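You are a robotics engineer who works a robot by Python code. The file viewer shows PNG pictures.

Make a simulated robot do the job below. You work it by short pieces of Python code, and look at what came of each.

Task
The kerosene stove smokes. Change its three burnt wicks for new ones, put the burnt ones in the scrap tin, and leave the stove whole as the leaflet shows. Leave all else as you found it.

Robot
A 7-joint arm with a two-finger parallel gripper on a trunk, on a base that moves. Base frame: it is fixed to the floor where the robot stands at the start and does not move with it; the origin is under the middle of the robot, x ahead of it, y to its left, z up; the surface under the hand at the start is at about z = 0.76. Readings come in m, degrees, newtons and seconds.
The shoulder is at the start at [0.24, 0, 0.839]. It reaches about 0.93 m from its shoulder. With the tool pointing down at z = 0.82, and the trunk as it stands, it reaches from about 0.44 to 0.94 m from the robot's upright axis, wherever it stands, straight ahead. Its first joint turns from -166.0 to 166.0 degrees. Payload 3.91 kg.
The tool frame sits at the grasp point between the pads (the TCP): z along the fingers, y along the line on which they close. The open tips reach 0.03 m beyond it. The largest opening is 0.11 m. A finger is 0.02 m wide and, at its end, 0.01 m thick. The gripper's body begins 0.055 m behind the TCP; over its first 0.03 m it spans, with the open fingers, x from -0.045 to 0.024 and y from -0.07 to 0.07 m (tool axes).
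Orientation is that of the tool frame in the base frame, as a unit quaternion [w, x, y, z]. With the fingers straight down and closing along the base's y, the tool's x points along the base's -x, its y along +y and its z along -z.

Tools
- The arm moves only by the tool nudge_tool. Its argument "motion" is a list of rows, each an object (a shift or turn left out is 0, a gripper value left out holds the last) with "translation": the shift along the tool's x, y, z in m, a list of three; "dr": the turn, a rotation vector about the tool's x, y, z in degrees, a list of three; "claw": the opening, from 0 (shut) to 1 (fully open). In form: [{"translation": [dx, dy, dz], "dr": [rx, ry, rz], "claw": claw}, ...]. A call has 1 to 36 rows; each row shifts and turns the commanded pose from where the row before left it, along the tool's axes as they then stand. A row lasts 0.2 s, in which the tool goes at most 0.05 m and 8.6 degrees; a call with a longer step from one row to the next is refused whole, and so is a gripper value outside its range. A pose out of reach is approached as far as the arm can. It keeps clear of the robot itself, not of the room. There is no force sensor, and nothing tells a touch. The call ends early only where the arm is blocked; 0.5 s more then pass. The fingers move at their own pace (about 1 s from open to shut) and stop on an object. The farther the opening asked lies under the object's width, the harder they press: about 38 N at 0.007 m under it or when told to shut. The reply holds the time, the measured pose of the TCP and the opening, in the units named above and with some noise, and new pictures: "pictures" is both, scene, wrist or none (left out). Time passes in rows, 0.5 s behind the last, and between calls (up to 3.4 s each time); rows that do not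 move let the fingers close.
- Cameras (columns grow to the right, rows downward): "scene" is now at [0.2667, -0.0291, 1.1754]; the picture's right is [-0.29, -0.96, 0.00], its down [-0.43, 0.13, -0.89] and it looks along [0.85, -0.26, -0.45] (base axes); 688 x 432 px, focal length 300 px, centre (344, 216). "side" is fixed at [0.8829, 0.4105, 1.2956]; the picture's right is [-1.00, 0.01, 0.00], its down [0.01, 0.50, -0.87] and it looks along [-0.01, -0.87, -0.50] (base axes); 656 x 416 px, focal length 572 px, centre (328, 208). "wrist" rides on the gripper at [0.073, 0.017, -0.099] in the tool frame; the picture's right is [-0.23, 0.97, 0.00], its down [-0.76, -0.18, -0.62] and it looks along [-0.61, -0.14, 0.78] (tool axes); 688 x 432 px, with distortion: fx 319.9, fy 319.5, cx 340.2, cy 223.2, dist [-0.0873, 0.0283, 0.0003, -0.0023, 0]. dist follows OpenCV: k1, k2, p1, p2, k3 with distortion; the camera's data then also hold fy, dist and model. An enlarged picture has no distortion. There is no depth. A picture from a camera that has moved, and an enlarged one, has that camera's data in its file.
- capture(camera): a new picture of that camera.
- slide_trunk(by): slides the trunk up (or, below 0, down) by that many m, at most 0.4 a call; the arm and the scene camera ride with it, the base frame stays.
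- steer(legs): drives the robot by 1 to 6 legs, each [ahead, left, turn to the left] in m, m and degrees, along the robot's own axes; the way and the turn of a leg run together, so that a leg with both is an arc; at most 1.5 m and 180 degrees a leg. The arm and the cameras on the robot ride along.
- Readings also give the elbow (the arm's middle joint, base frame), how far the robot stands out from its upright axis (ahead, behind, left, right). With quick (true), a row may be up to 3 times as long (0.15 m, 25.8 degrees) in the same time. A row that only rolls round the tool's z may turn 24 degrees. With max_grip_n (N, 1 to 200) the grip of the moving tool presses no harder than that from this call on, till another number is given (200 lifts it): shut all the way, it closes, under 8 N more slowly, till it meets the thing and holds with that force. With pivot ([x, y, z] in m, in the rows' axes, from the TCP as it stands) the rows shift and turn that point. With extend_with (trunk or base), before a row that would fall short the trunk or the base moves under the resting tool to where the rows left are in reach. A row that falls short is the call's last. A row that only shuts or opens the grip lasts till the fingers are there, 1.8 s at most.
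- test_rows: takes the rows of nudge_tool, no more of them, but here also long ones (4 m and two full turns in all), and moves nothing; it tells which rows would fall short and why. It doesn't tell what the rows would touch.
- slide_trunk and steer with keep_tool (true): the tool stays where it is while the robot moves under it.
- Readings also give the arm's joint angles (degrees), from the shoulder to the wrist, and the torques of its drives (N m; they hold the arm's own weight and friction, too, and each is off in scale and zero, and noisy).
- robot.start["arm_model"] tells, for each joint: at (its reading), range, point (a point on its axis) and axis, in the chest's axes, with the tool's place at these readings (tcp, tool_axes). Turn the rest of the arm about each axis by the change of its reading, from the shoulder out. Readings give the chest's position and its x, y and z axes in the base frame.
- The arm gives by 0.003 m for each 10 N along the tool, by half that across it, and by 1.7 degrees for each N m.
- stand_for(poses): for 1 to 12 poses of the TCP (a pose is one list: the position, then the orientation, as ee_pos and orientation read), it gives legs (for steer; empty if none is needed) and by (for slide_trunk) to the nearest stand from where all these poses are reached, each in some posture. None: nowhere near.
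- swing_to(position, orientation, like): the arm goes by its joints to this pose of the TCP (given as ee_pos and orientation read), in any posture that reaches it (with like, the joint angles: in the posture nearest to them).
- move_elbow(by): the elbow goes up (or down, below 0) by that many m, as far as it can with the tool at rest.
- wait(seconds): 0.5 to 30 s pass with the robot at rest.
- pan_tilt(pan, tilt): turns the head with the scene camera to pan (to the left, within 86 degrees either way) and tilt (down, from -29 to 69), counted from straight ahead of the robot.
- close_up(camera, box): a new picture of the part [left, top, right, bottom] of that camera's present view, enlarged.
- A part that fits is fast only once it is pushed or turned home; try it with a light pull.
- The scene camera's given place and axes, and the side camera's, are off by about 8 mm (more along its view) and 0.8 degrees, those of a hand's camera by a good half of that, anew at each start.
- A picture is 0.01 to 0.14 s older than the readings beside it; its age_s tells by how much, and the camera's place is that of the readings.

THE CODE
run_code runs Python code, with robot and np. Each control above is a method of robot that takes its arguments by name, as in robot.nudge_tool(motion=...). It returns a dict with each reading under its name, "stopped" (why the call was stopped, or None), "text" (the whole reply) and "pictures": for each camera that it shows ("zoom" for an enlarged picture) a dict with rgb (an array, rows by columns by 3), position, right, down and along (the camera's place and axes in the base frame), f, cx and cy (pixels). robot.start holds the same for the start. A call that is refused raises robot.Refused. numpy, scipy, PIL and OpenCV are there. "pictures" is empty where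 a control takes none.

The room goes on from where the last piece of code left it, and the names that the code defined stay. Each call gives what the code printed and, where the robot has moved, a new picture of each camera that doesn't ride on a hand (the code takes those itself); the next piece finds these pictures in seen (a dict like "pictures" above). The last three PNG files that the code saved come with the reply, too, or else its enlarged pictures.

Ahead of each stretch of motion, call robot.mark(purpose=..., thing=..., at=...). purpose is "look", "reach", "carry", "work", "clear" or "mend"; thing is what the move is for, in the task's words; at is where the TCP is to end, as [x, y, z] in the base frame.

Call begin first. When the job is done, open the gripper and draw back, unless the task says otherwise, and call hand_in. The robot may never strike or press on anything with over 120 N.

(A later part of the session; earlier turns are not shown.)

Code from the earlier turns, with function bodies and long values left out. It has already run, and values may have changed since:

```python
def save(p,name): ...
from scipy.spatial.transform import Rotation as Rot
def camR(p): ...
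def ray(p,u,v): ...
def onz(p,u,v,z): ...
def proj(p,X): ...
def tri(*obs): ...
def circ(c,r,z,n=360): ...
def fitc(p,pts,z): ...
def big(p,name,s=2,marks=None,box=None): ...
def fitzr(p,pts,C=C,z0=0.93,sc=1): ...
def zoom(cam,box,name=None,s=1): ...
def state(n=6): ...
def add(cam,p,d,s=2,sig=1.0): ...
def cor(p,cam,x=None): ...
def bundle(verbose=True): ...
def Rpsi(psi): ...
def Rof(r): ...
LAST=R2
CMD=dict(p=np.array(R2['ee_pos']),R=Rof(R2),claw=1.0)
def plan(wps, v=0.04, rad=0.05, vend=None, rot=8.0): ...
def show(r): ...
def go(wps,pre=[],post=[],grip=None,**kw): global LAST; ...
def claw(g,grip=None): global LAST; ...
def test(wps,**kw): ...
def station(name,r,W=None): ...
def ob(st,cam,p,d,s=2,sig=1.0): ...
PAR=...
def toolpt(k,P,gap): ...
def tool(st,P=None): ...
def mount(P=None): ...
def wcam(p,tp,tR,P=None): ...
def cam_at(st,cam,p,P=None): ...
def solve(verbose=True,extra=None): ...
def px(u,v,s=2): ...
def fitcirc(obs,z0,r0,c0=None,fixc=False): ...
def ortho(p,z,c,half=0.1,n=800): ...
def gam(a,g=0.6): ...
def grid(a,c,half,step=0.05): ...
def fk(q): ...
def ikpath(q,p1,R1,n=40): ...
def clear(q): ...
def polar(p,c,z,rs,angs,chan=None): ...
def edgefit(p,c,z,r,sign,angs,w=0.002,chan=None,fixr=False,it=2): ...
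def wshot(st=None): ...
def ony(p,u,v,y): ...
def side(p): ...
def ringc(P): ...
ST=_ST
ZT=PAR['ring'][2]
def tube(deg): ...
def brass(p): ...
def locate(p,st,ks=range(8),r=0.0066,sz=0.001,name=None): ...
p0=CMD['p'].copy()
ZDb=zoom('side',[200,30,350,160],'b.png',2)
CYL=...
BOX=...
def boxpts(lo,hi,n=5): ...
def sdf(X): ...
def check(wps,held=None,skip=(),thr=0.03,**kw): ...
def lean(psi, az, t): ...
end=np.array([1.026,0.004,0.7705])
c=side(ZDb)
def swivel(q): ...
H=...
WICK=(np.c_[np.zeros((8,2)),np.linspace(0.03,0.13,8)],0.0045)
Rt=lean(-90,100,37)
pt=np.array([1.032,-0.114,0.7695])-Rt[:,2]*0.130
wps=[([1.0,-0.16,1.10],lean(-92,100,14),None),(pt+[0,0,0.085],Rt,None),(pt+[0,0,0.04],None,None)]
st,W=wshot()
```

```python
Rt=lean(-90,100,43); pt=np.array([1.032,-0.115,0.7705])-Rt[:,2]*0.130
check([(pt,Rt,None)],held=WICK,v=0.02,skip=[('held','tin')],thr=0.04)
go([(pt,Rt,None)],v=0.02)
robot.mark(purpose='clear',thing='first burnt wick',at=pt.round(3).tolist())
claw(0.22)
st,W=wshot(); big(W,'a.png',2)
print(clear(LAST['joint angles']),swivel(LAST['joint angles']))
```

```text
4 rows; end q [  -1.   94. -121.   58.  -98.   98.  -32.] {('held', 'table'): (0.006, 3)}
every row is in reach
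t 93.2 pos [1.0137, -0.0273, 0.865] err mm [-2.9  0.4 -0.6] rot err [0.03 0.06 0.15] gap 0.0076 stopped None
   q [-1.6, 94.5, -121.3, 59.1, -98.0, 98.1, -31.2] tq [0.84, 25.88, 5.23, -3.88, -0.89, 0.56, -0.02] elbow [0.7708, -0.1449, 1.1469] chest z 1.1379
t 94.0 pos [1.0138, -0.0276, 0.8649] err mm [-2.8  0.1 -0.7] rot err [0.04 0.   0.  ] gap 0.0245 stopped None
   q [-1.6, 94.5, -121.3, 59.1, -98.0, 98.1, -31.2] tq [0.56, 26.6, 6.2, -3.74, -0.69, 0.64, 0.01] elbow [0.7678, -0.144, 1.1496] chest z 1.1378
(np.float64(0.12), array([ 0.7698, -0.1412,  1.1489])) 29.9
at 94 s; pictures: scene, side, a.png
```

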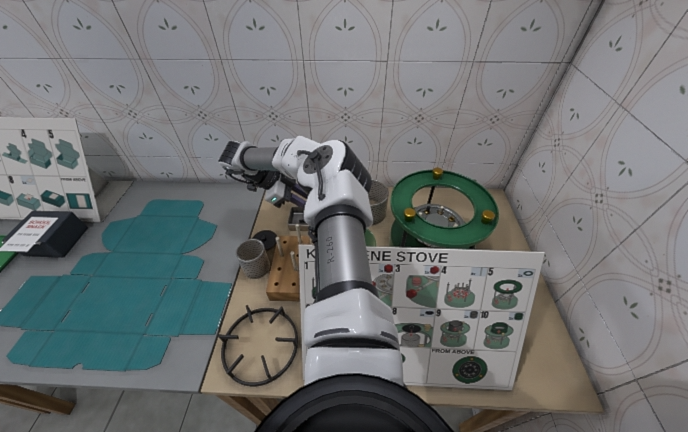

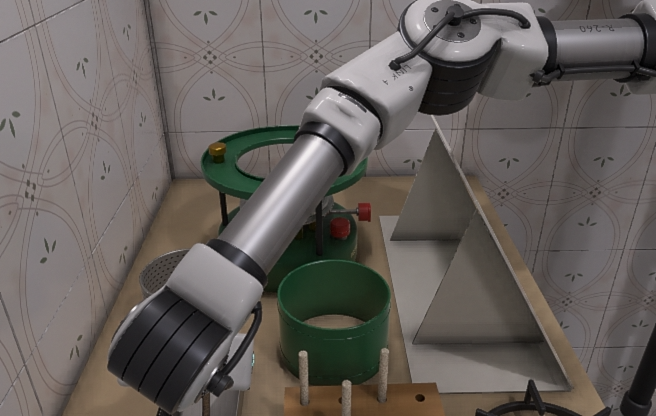

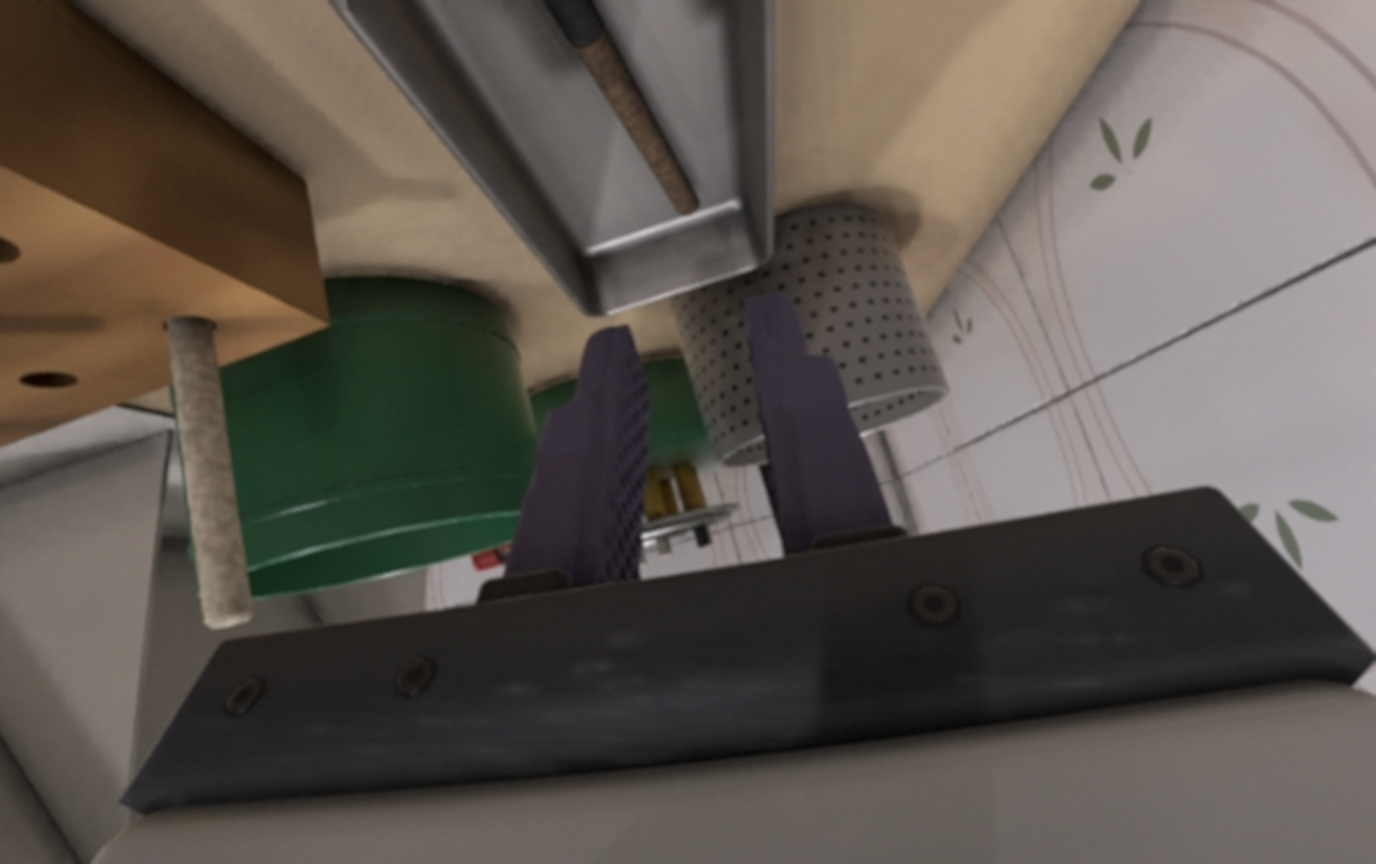

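```python
w=PAR['wC'].copy()
robot.mark(purpose='reach',thing='first new wick',at=[w[0],w[1],0.8935])
wps=[([0.985,-0.028,0.925],lean(-92,100,24),0.2),([w[0],w[1],0.955],-95,None),([w[0],w[1],0.918],None,None)]
check(wps,v=[0.04,0.04,0.02],rad=[0.04,0.025])
go(wps,v=[0.04,0.04,0.02],rad=[0.04,0.025])
print(clear(LAST['joint angles']),swivel(LAST['joint angles']))
st,W=wshot(); Z=zoom('wrist',[230,50,450,230]); c=cam_at(st,'wrist',Z)
big(c,'a.png',2,marks=[(circ(w,0.0045,w[2],24),'red'),(circ(w,0.0052,0.8046,24),'cyan')])
Zd=zoom('side',[250,280,360,416],'b.png',2)
```

```text
8 rows; end q [ 32.  98. -99. 100. -83.  79. -18.] {('fing', 'wC'): (0.013, 7)}
every row is in reach
t 96.0 pos [0.9031, -0.028, 0.9188] err mm [-2.8  1.9  0.8] rot err [0.   0.   0.38] gap 0.0217 stopped None
   q [31.6, 98.5, -99.4, 100.1, -83.1, 79.3, -18.4] tq [0.1, 18.79, 9.13, -1.71, -0.08, 0.03, 0.01] elbow [0.7316, -0.343, 1.1858] chest z 1.1379
(np.float64(0.148), array([ 0.7333, -0.3389,  1.1865])) 12.5
at 96 s; pictures: scene, side, a.png, b.png
```

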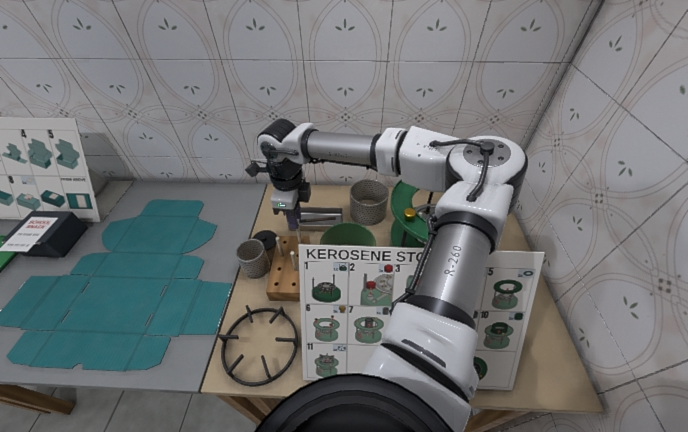

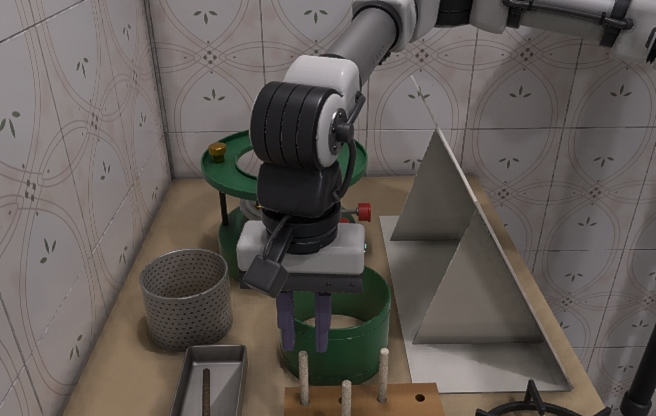

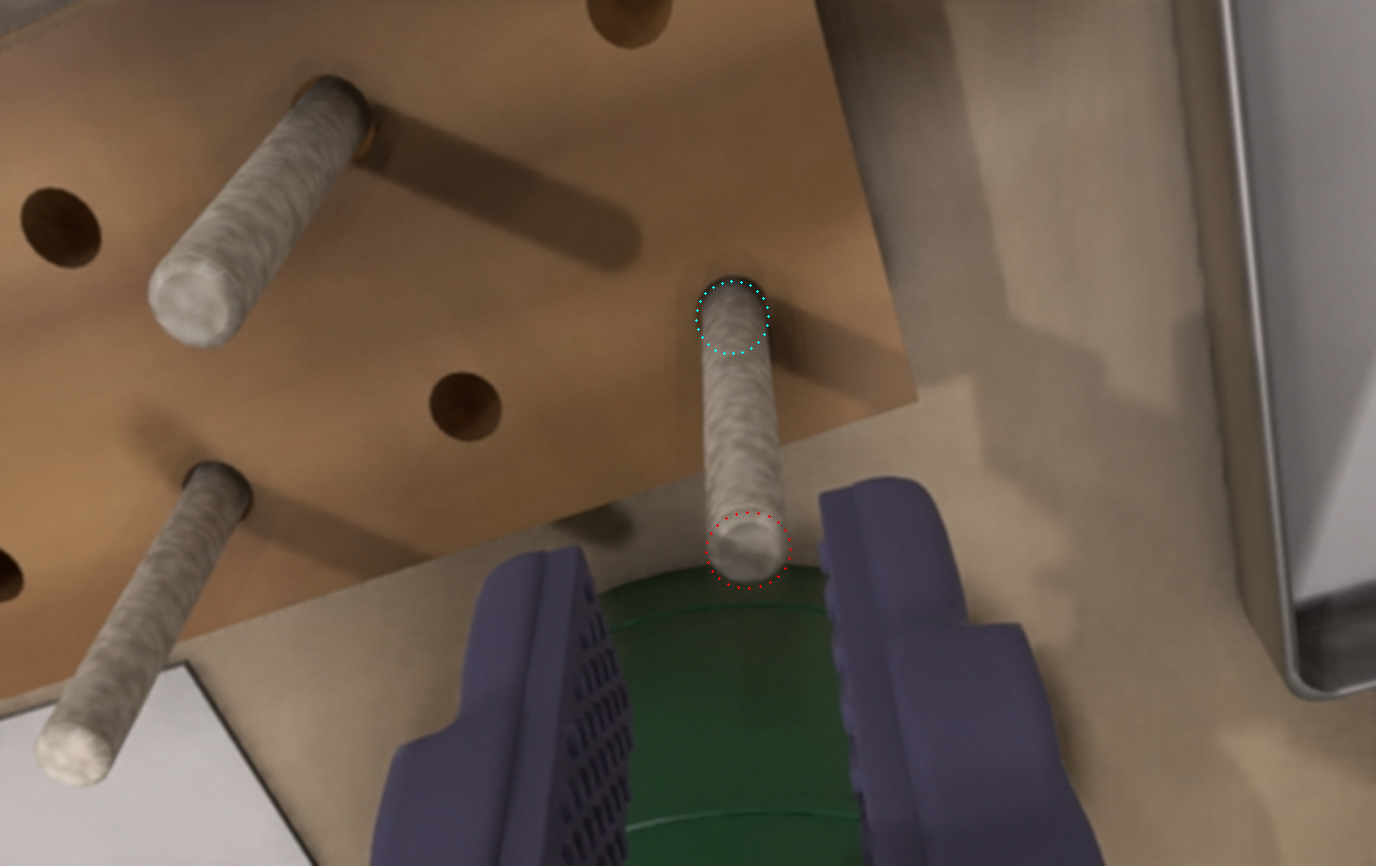

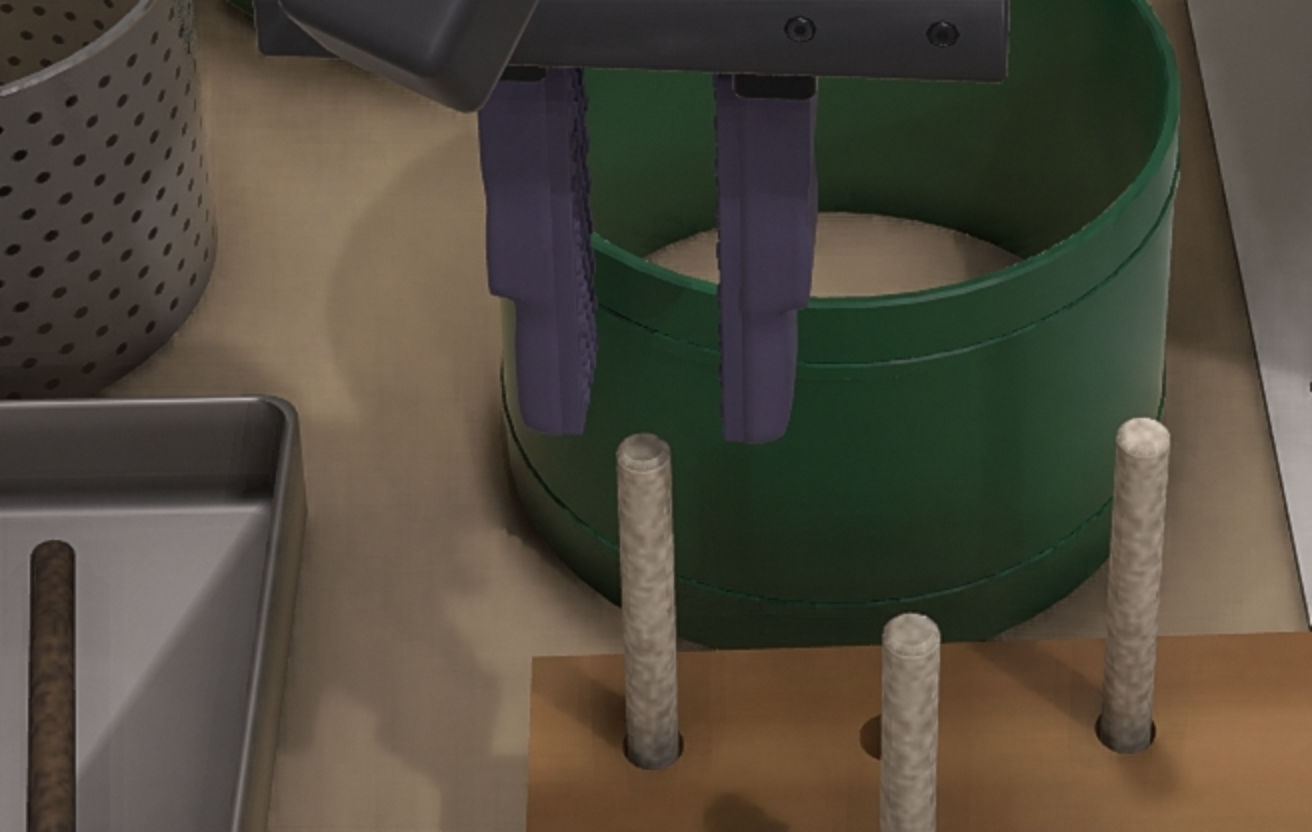

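```python
wt=onz(c,*px(748,549),w[2]); d=wt[:2]-ST[st]['p'][:2]; print(wt,d)
p1=np.r_[CMD['p'][:2]+d,0.8935]
go([(p1,None,None)],v=0.014)
st,W=wshot(); Z=zoom('wrist',[280,100,410,215]); c=cam_at(st,'wrist',Z); tp=ST[st]['p']
big(c,'a.png',2,marks=[(circ(tp,0.0045,w[2],24),'red'),(circ(tp,0.0052,0.8046,24),'cyan')])
```

```text
[ 0.9059 -0.0298  0.8745] [ 0.0028 -0.0018]
t 97.1 pos [0.906, -0.0313, 0.8932] err mm [-2.7  0.4 -0.3] rot err [0.   0.   0.38] gap 0.0217 stopped None
   q [31.3, 96.6, -101.6, 99.1, -85.1, 77.6, -18.9] tq [-0.07, 19.78, 9.45, -1.04, -0.03, 0.02, 0.0] elbow [0.7363, -0.3403, 1.1746] chest z 1.1379
at 97 s; pictures: scene, side, a.png
```

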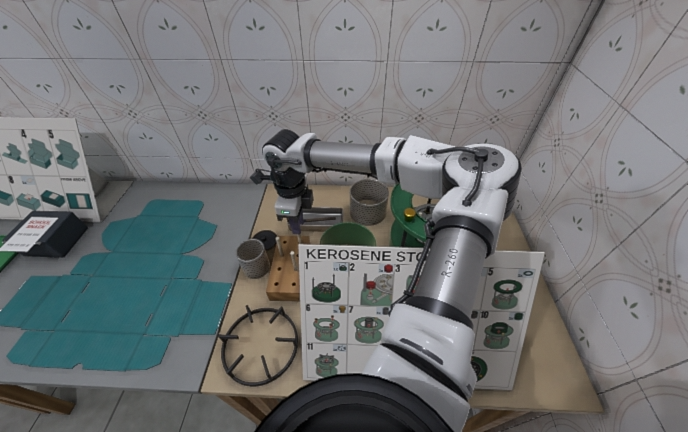

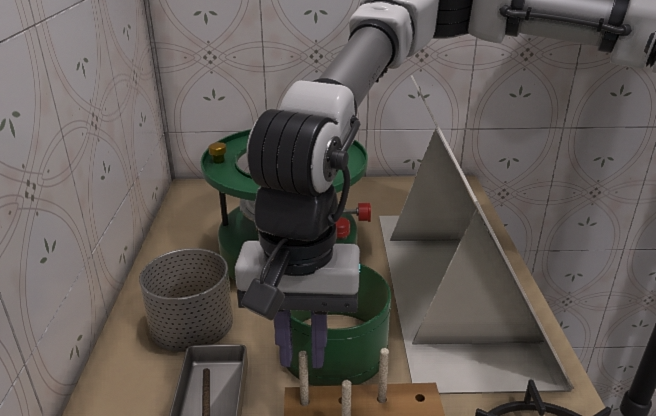

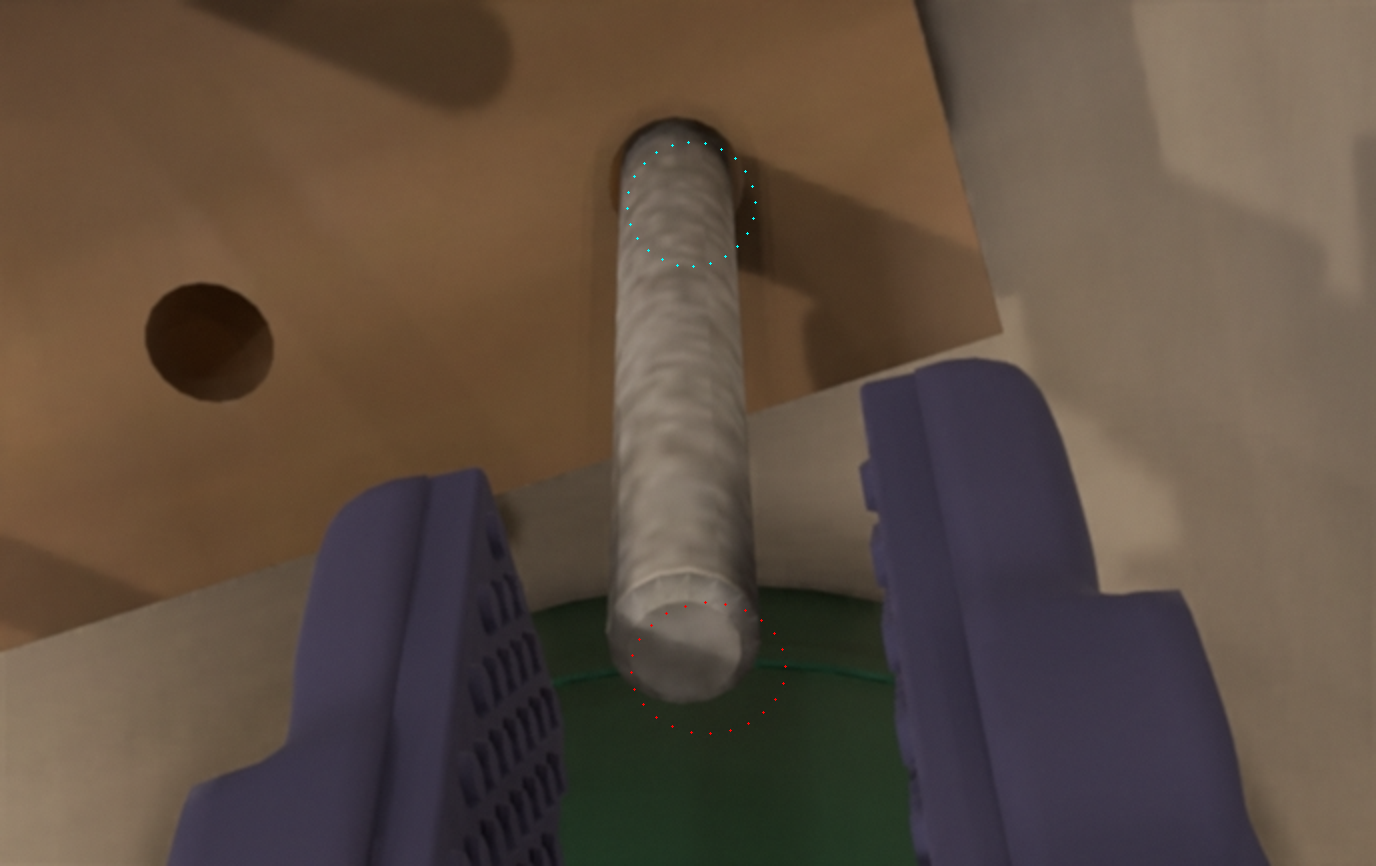

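```python
go([(CMD['p']+[-0.0011,0.001,0],None,0.13)])
claw(0.0,grip=25)
T=tube(292.5)
robot.mark(purpose='carry',thing='first new wick, into the empty tube',at=[T[0],T[1],0.896])
p0=CMD['p'].copy()
wps=[(p0+[0,0,0.05],None,None),([p0[0]+0.005,p0[1]-0.03,1.10],None,None),([T[0]+0.0005,T[1]-0.0018,1.11],None,None),([T[0]+0.0005,T[1]-0.0018,1.025],None,None)]
kw=dict(v=[0.025,0.045,0.048,0.03],rad=[0.0,0.09,0.035])
CYL.pop('wC')
check(wps,held=WICK,skip=[('held','block'),('held','table'),('held','plate')],**kw)
go(wps,**kw)
st,W=wshot(); stN=st
Z=zoom('wrist',[250,30,430,200]); pos,c=locate(Z,st,ks=[3,4,5,6,7],name='a.png')
Zd=zoom('side',[225,75,335,185],'b.png',2)
Zs=zoom('scene',[420,160,500,240],'c.png',2)
```

```text
t 97.8 pos [0.9062, -0.0295, 0.8935] err mm [-1.4  1.2  0. ] rot err [0.   0.   0.38] gap 0.0142 stopped None
   q [31.2, 96.6, -101.6, 99.2, -85.1, 77.6, -18.7] tq [-0.29, 19.64, 9.57, -1.3, 0.11, 0.08, -0.01] elbow [0.7336, -0.3375, 1.1728] chest z 1.1378
t 98.6 pos [0.9062, -0.0294, 0.8935] err mm [-1.4  1.3  0. ] rot err [0.   0.   0.38] gap 0.0074 stopped None
   q [31.2, 96.6, -101.6, 99.2, -85.1, 77.6, -18.7] tq [0.21, 20.01, 9.59, -0.6, 0.01, 0.07, 0.01] elbow [0.7336, -0.3375, 1.1728] chest z 1.1378
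17 rows; end q [ 64. 100. -89.  78. -80.  93. -70.] {}
every row is in reach
t 102.4 pos [0.9567, -0.4267, 1.0264] err mm [-0.4 -0.6  1.4] rot err [0.   0.   0.38] gap 0.0079 stopped None
   q [63.1, 100.3, -88.7, 77.5, -80.2, 93.5, -70.7] tq [0.15, 23.06, 9.06, -0.9, -0.02, 0.09, 0.05] elbow [0.6023, -0.4827, 1.2026] chest z 1.1379
true tool [ 0.9568 -0.4248  1.0268] vs reading mm [0.1 1.9 0.4] vs CMD mm [-0.3  1.3  1.8]
at 102 s; pictures: scene, side, a.png, b.png, c.png
```

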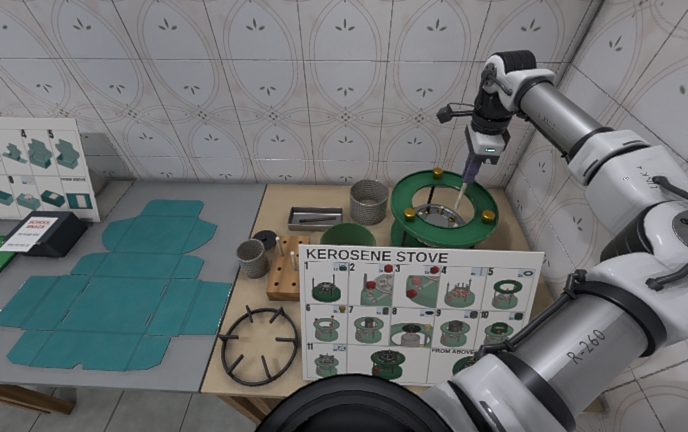

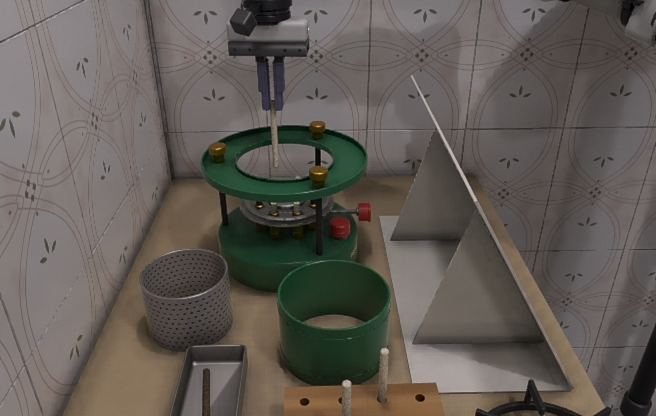

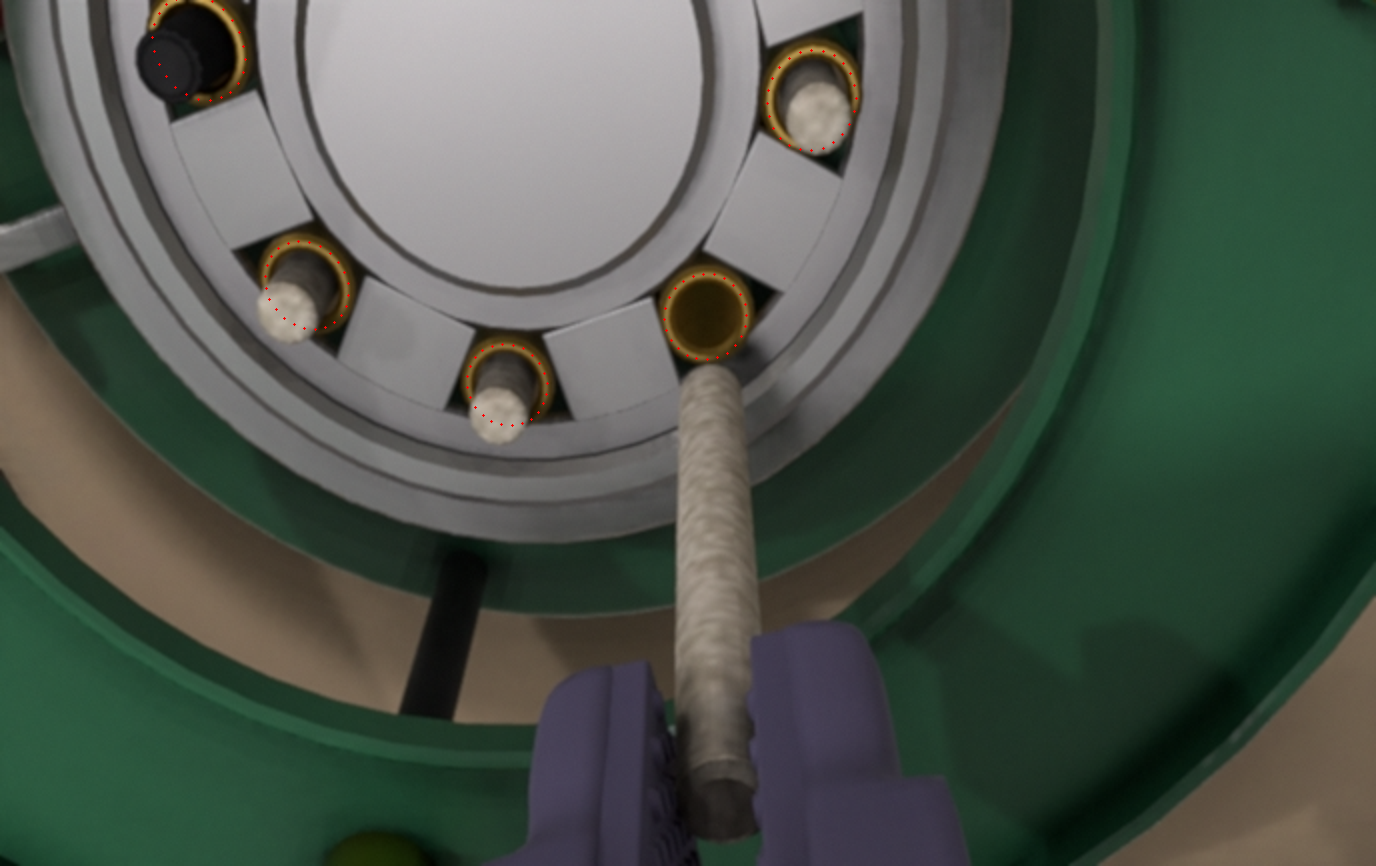

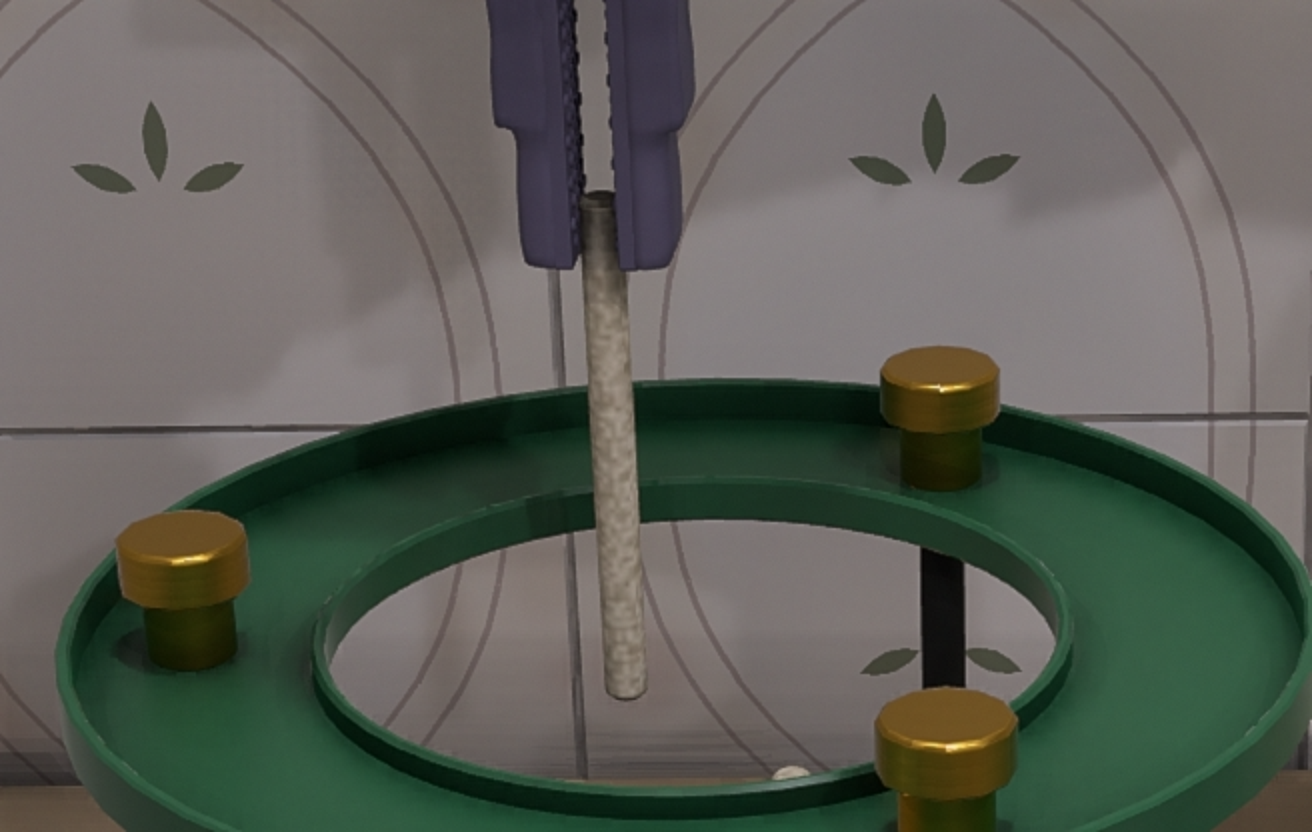

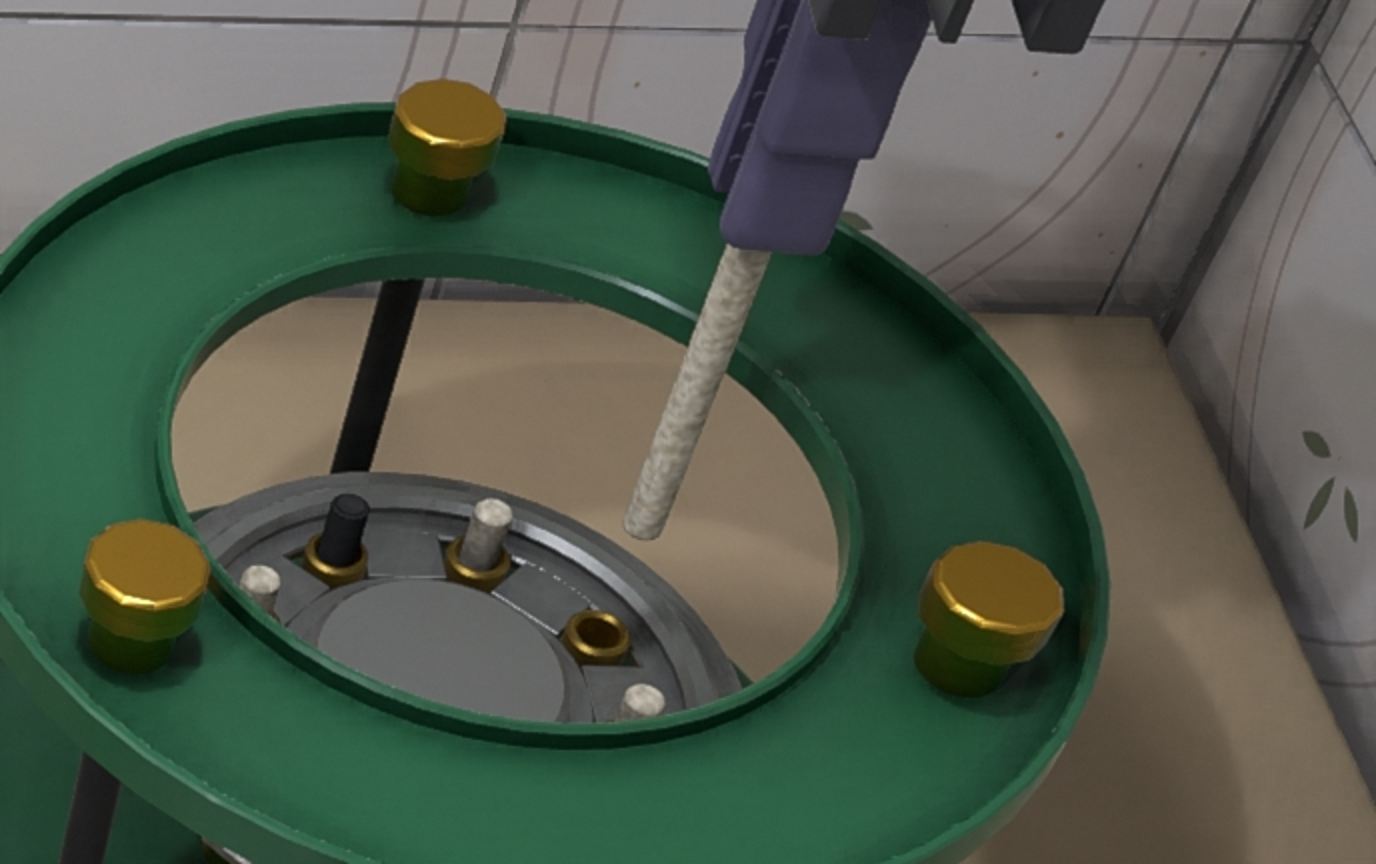

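```python
def scene(p): return cor(p,'scene',PAR['scene'])
def shifted(cam,X,uv):
    # rotate the camera slightly so that X projects onto uv
    q=dict(cam); d0=proj(cam,X)[0]-np.array(uv); q['cx']=cam['cx']-d0[0]; q['cy']=cam['cy']-d0[1]; return q,d0
cs,d0=shifted(scene(Zs),[*T,ZT],px(597,636)); print(d0)
cd,d0=shifted(side(Zd),PAR['N0'],px(182,537)); print(d0)
E,res=tri((c,*px(710,394)),(cs,*px(643,523)),(cd,*px(627,689))); print(E,res,(E[:2]-T)*1000, 'below TCP',pos[2]-E[2])
print('wrist only',(onz(c,*px(710,394),E[2])[:2]-T)*1000,'top',(onz(c,*px(723,803),E[2]+0.1095)[:2]-T)*1000)
```

```text
[ 1.2895 -1.1839]
[ 0.4418 -1.1126]
[ 0.9568 -0.4245  0.9002] [0.0004285330747179777, 0.0008162554861683545, 0.0006072438211680905] [ 0.2326 -0.2547] below TCP 0.12659978742168132
wrist only [0.3748 0.1733] top [0.4922 1.1894]
at 102 s; pictures: none, as the robot has not moved
```

```python
go([(CMD['p']+[-0.0002,0.0,-0.032],None,None)],v=0.018)
st,W=wshot()
Z=zoom('wrist',[270,45,410,165]); pos,c=locate(Z,st,ks=[4,5,6,7])
big(c,'a.png',2,marks=[(circ(T,0.0066,ZT,24),'red'),(circ(T,0.0043,pos[2]-0.1275,24),'cyan')])
Zs=zoom('scene',[435,195,475,225],'c.png',1)
```

```text
t 103.5 pos [0.9571, -0.4247, 0.9928] err mm [ 0.2  1.4 -0.2] rot err [0.   0.   0.38] gap 0.0079 stopped None
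   q [63.3, 97.9, -90.7, 78.8, -82.1, 90.9, -70.1] tq [0.63, 23.6, 9.78, -0.55, 0.12, 0.01, 0.06] elbow [0.6013, -0.484, 1.1869] chest z 1.1379
true tool [ 0.9565 -0.4242  0.9923] vs reading mm [-0.6  0.5 -0.5] vs CMD mm [-0.4  1.9 -0.7]
at 103 s; pictures: scene, side, a.png, c.png
```

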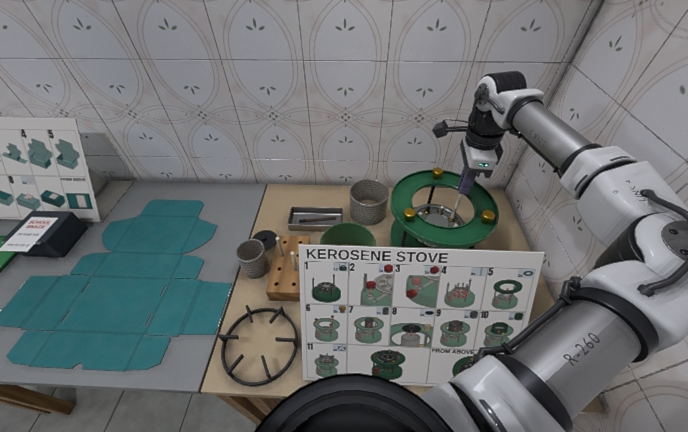

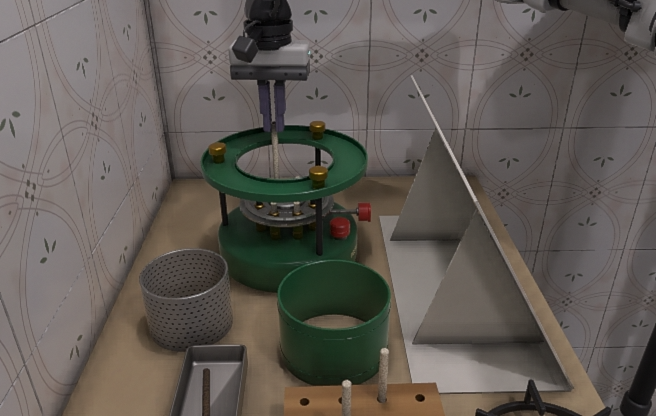

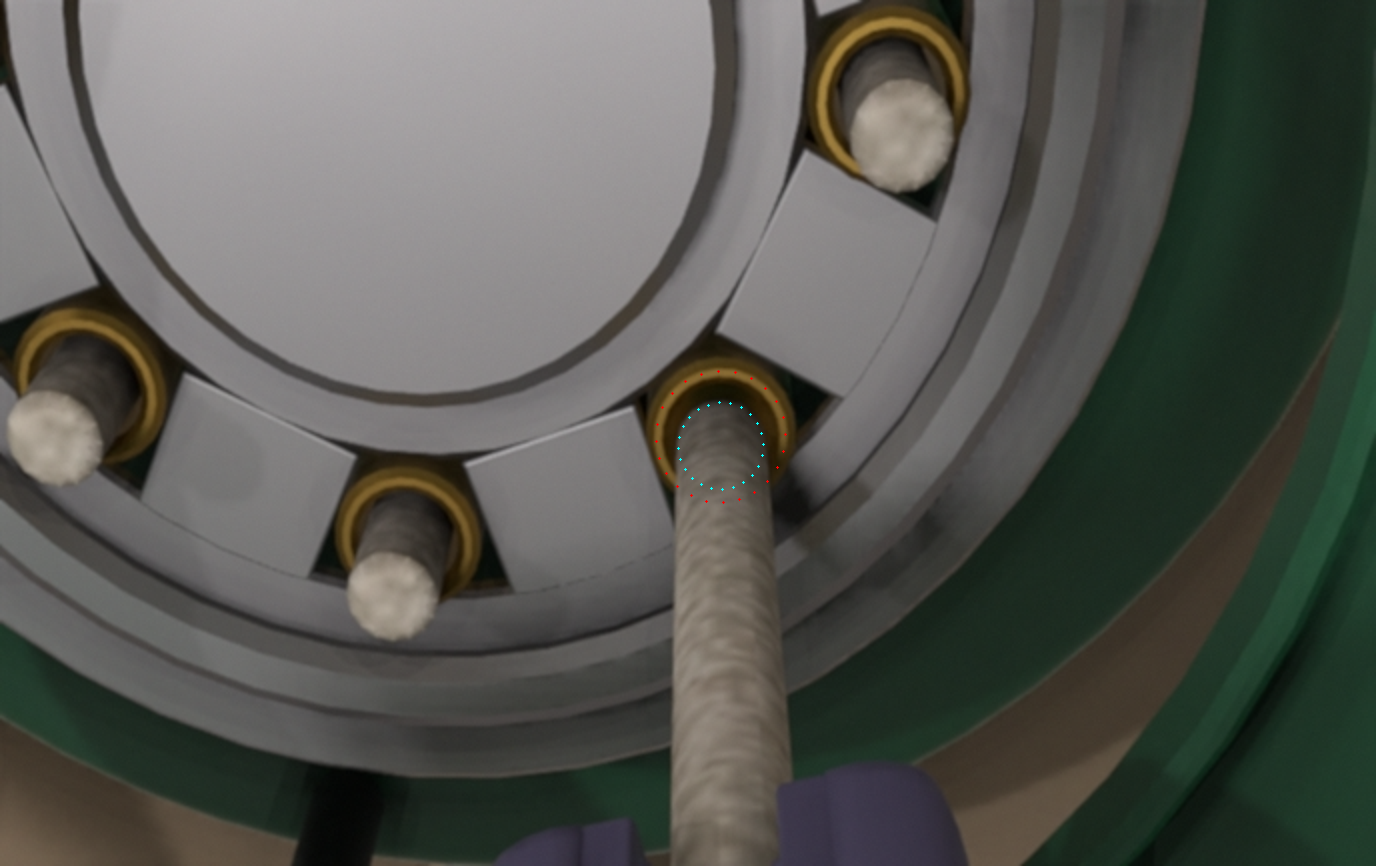

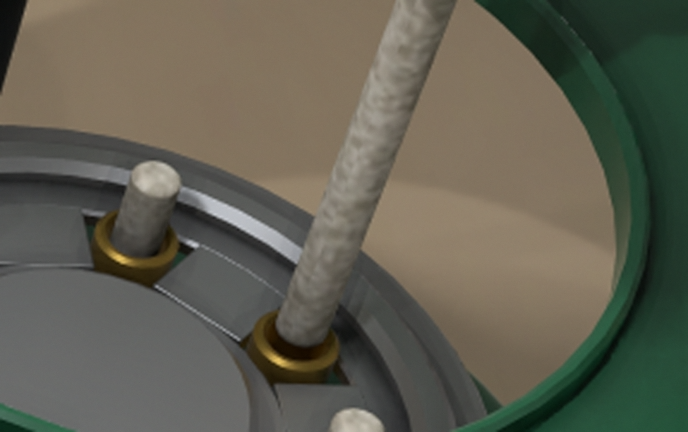

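```python
robot.mark(purpose='work',thing='first new wick, pushed home in its tube',at=[T[0],T[1],0.896])
p0=CMD['p'].copy()
go([(p0+[0,0,-0.012],None,None),([p0[0],p0[1]-0.0008,0.908],None,None),([p0[0],p0[1]-0.0008,0.8955],None,None)],v=[0.006,0.02,0.005],rad=0.0)
st,W=wshot()
Z=zoom('wrist',[170,0,490,240]); pos,c=locate(Z,st,ks=[0,3,4,5,7],name='a.png')
Zd=zoom('side',[250,150,320,195],'b.png',2)
```

```text
t 105.7 pos [0.9567, -0.4256, 0.8984] err mm [-0.2  1.3  2.9] rot err [0.   0.   0.38] gap 0.0079 stopped None
   q [63.3, 90.9, -96.6, 79.5, -87.8, 83.6, -69.6] tq [0.35, 20.2, 6.34, -0.59, -0.25, 0.14, -0.04] elbow [0.6025, -0.4907, 1.1395] chest z 1.138
true tool [ 0.9561 -0.4247  0.8982] vs reading mm [-0.6  0.9 -0.2] vs CMD mm [-0.8  2.2  2.7]
at 106 s; pictures: scene, side, a.png, b.png
```

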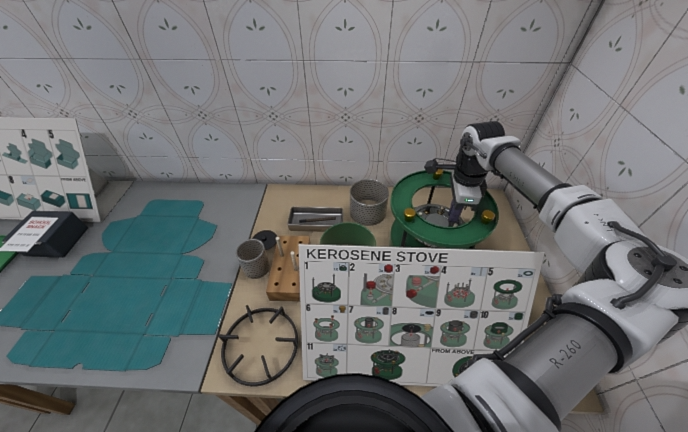

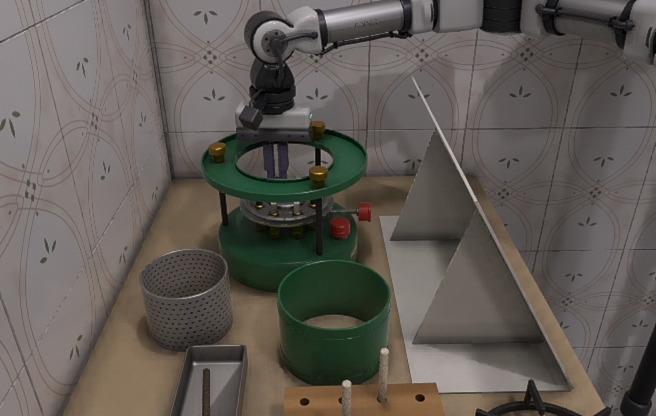

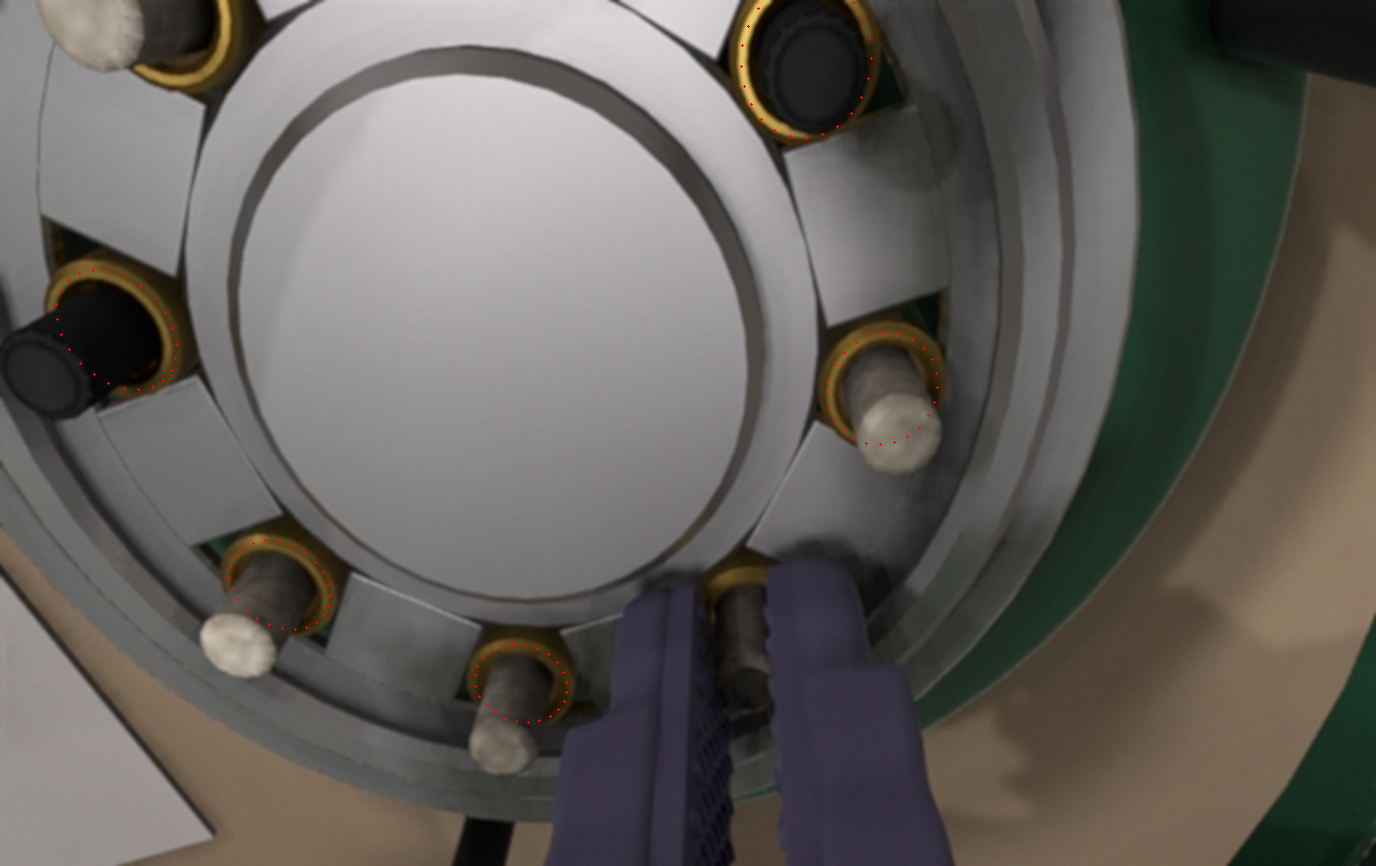

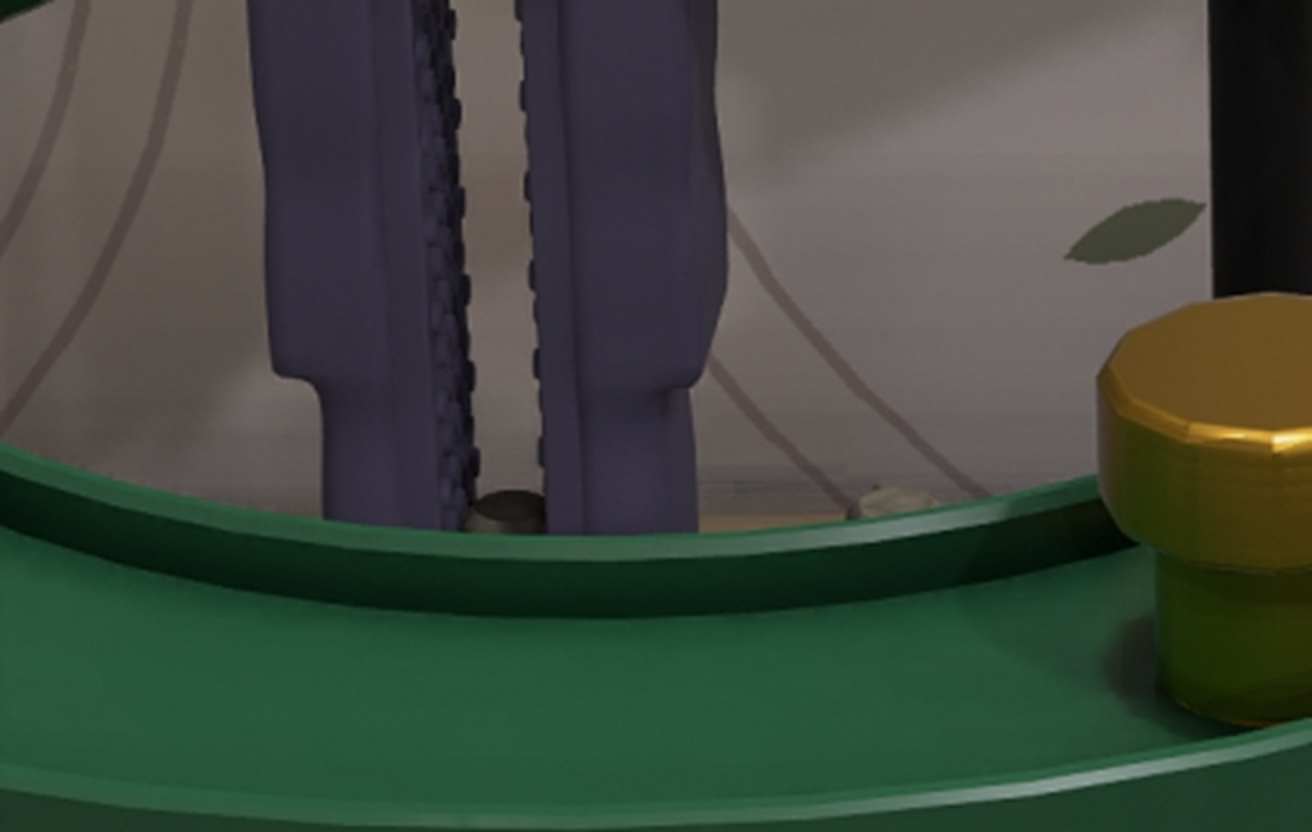

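```python
def fz(r,ref):
    q=np.array(r['joint angles']); p,R,P,A=fk(q); J=np.cross(A,p-P); d=np.array(r['joint torques'])-ref
    return (J[:4,2]@d[:4]/(J[:4,2]@J[:4,2])).round(1)
ref=np.array([0.4,23.4,9.3,-0.6,0,0,0])
print('press',fz(LAST,ref))
p0=CMD['p'].copy()
r=go([(p0+[0,0,0.0045],None,None)]); print('pull',fz(r,ref))
st,W=wshot()
Z=zoom('wrist',[170,0,490,240]); pos,c=locate(Z,st,ks=[0,3,4,5,7])
Zd2=zoom('side',[250,150,320,195],'b.png',2)
```

```text
press -7.3
t 106.4 pos [0.9565, -0.4261, 0.8996] err mm [-0.4  0.8 -0.4] rot err [0.08 0.08 0.38] gap 0.0079 stopped None
   q [63.4, 91.1, -96.5, 79.4, -87.6, 83.8, -69.7] tq [1.57, 24.18, 9.49, -1.51, -0.38, 0.32, -0.03] elbow [0.6015, -0.4885, 1.1425] chest z 1.1378
pull 1.3
true tool [ 0.9561 -0.4253  0.8992] vs reading mm [-0.4  0.8 -0.4] vs CMD mm [-0.7  1.6 -0.8]
at 106 s; pictures: scene, side, b.png
```

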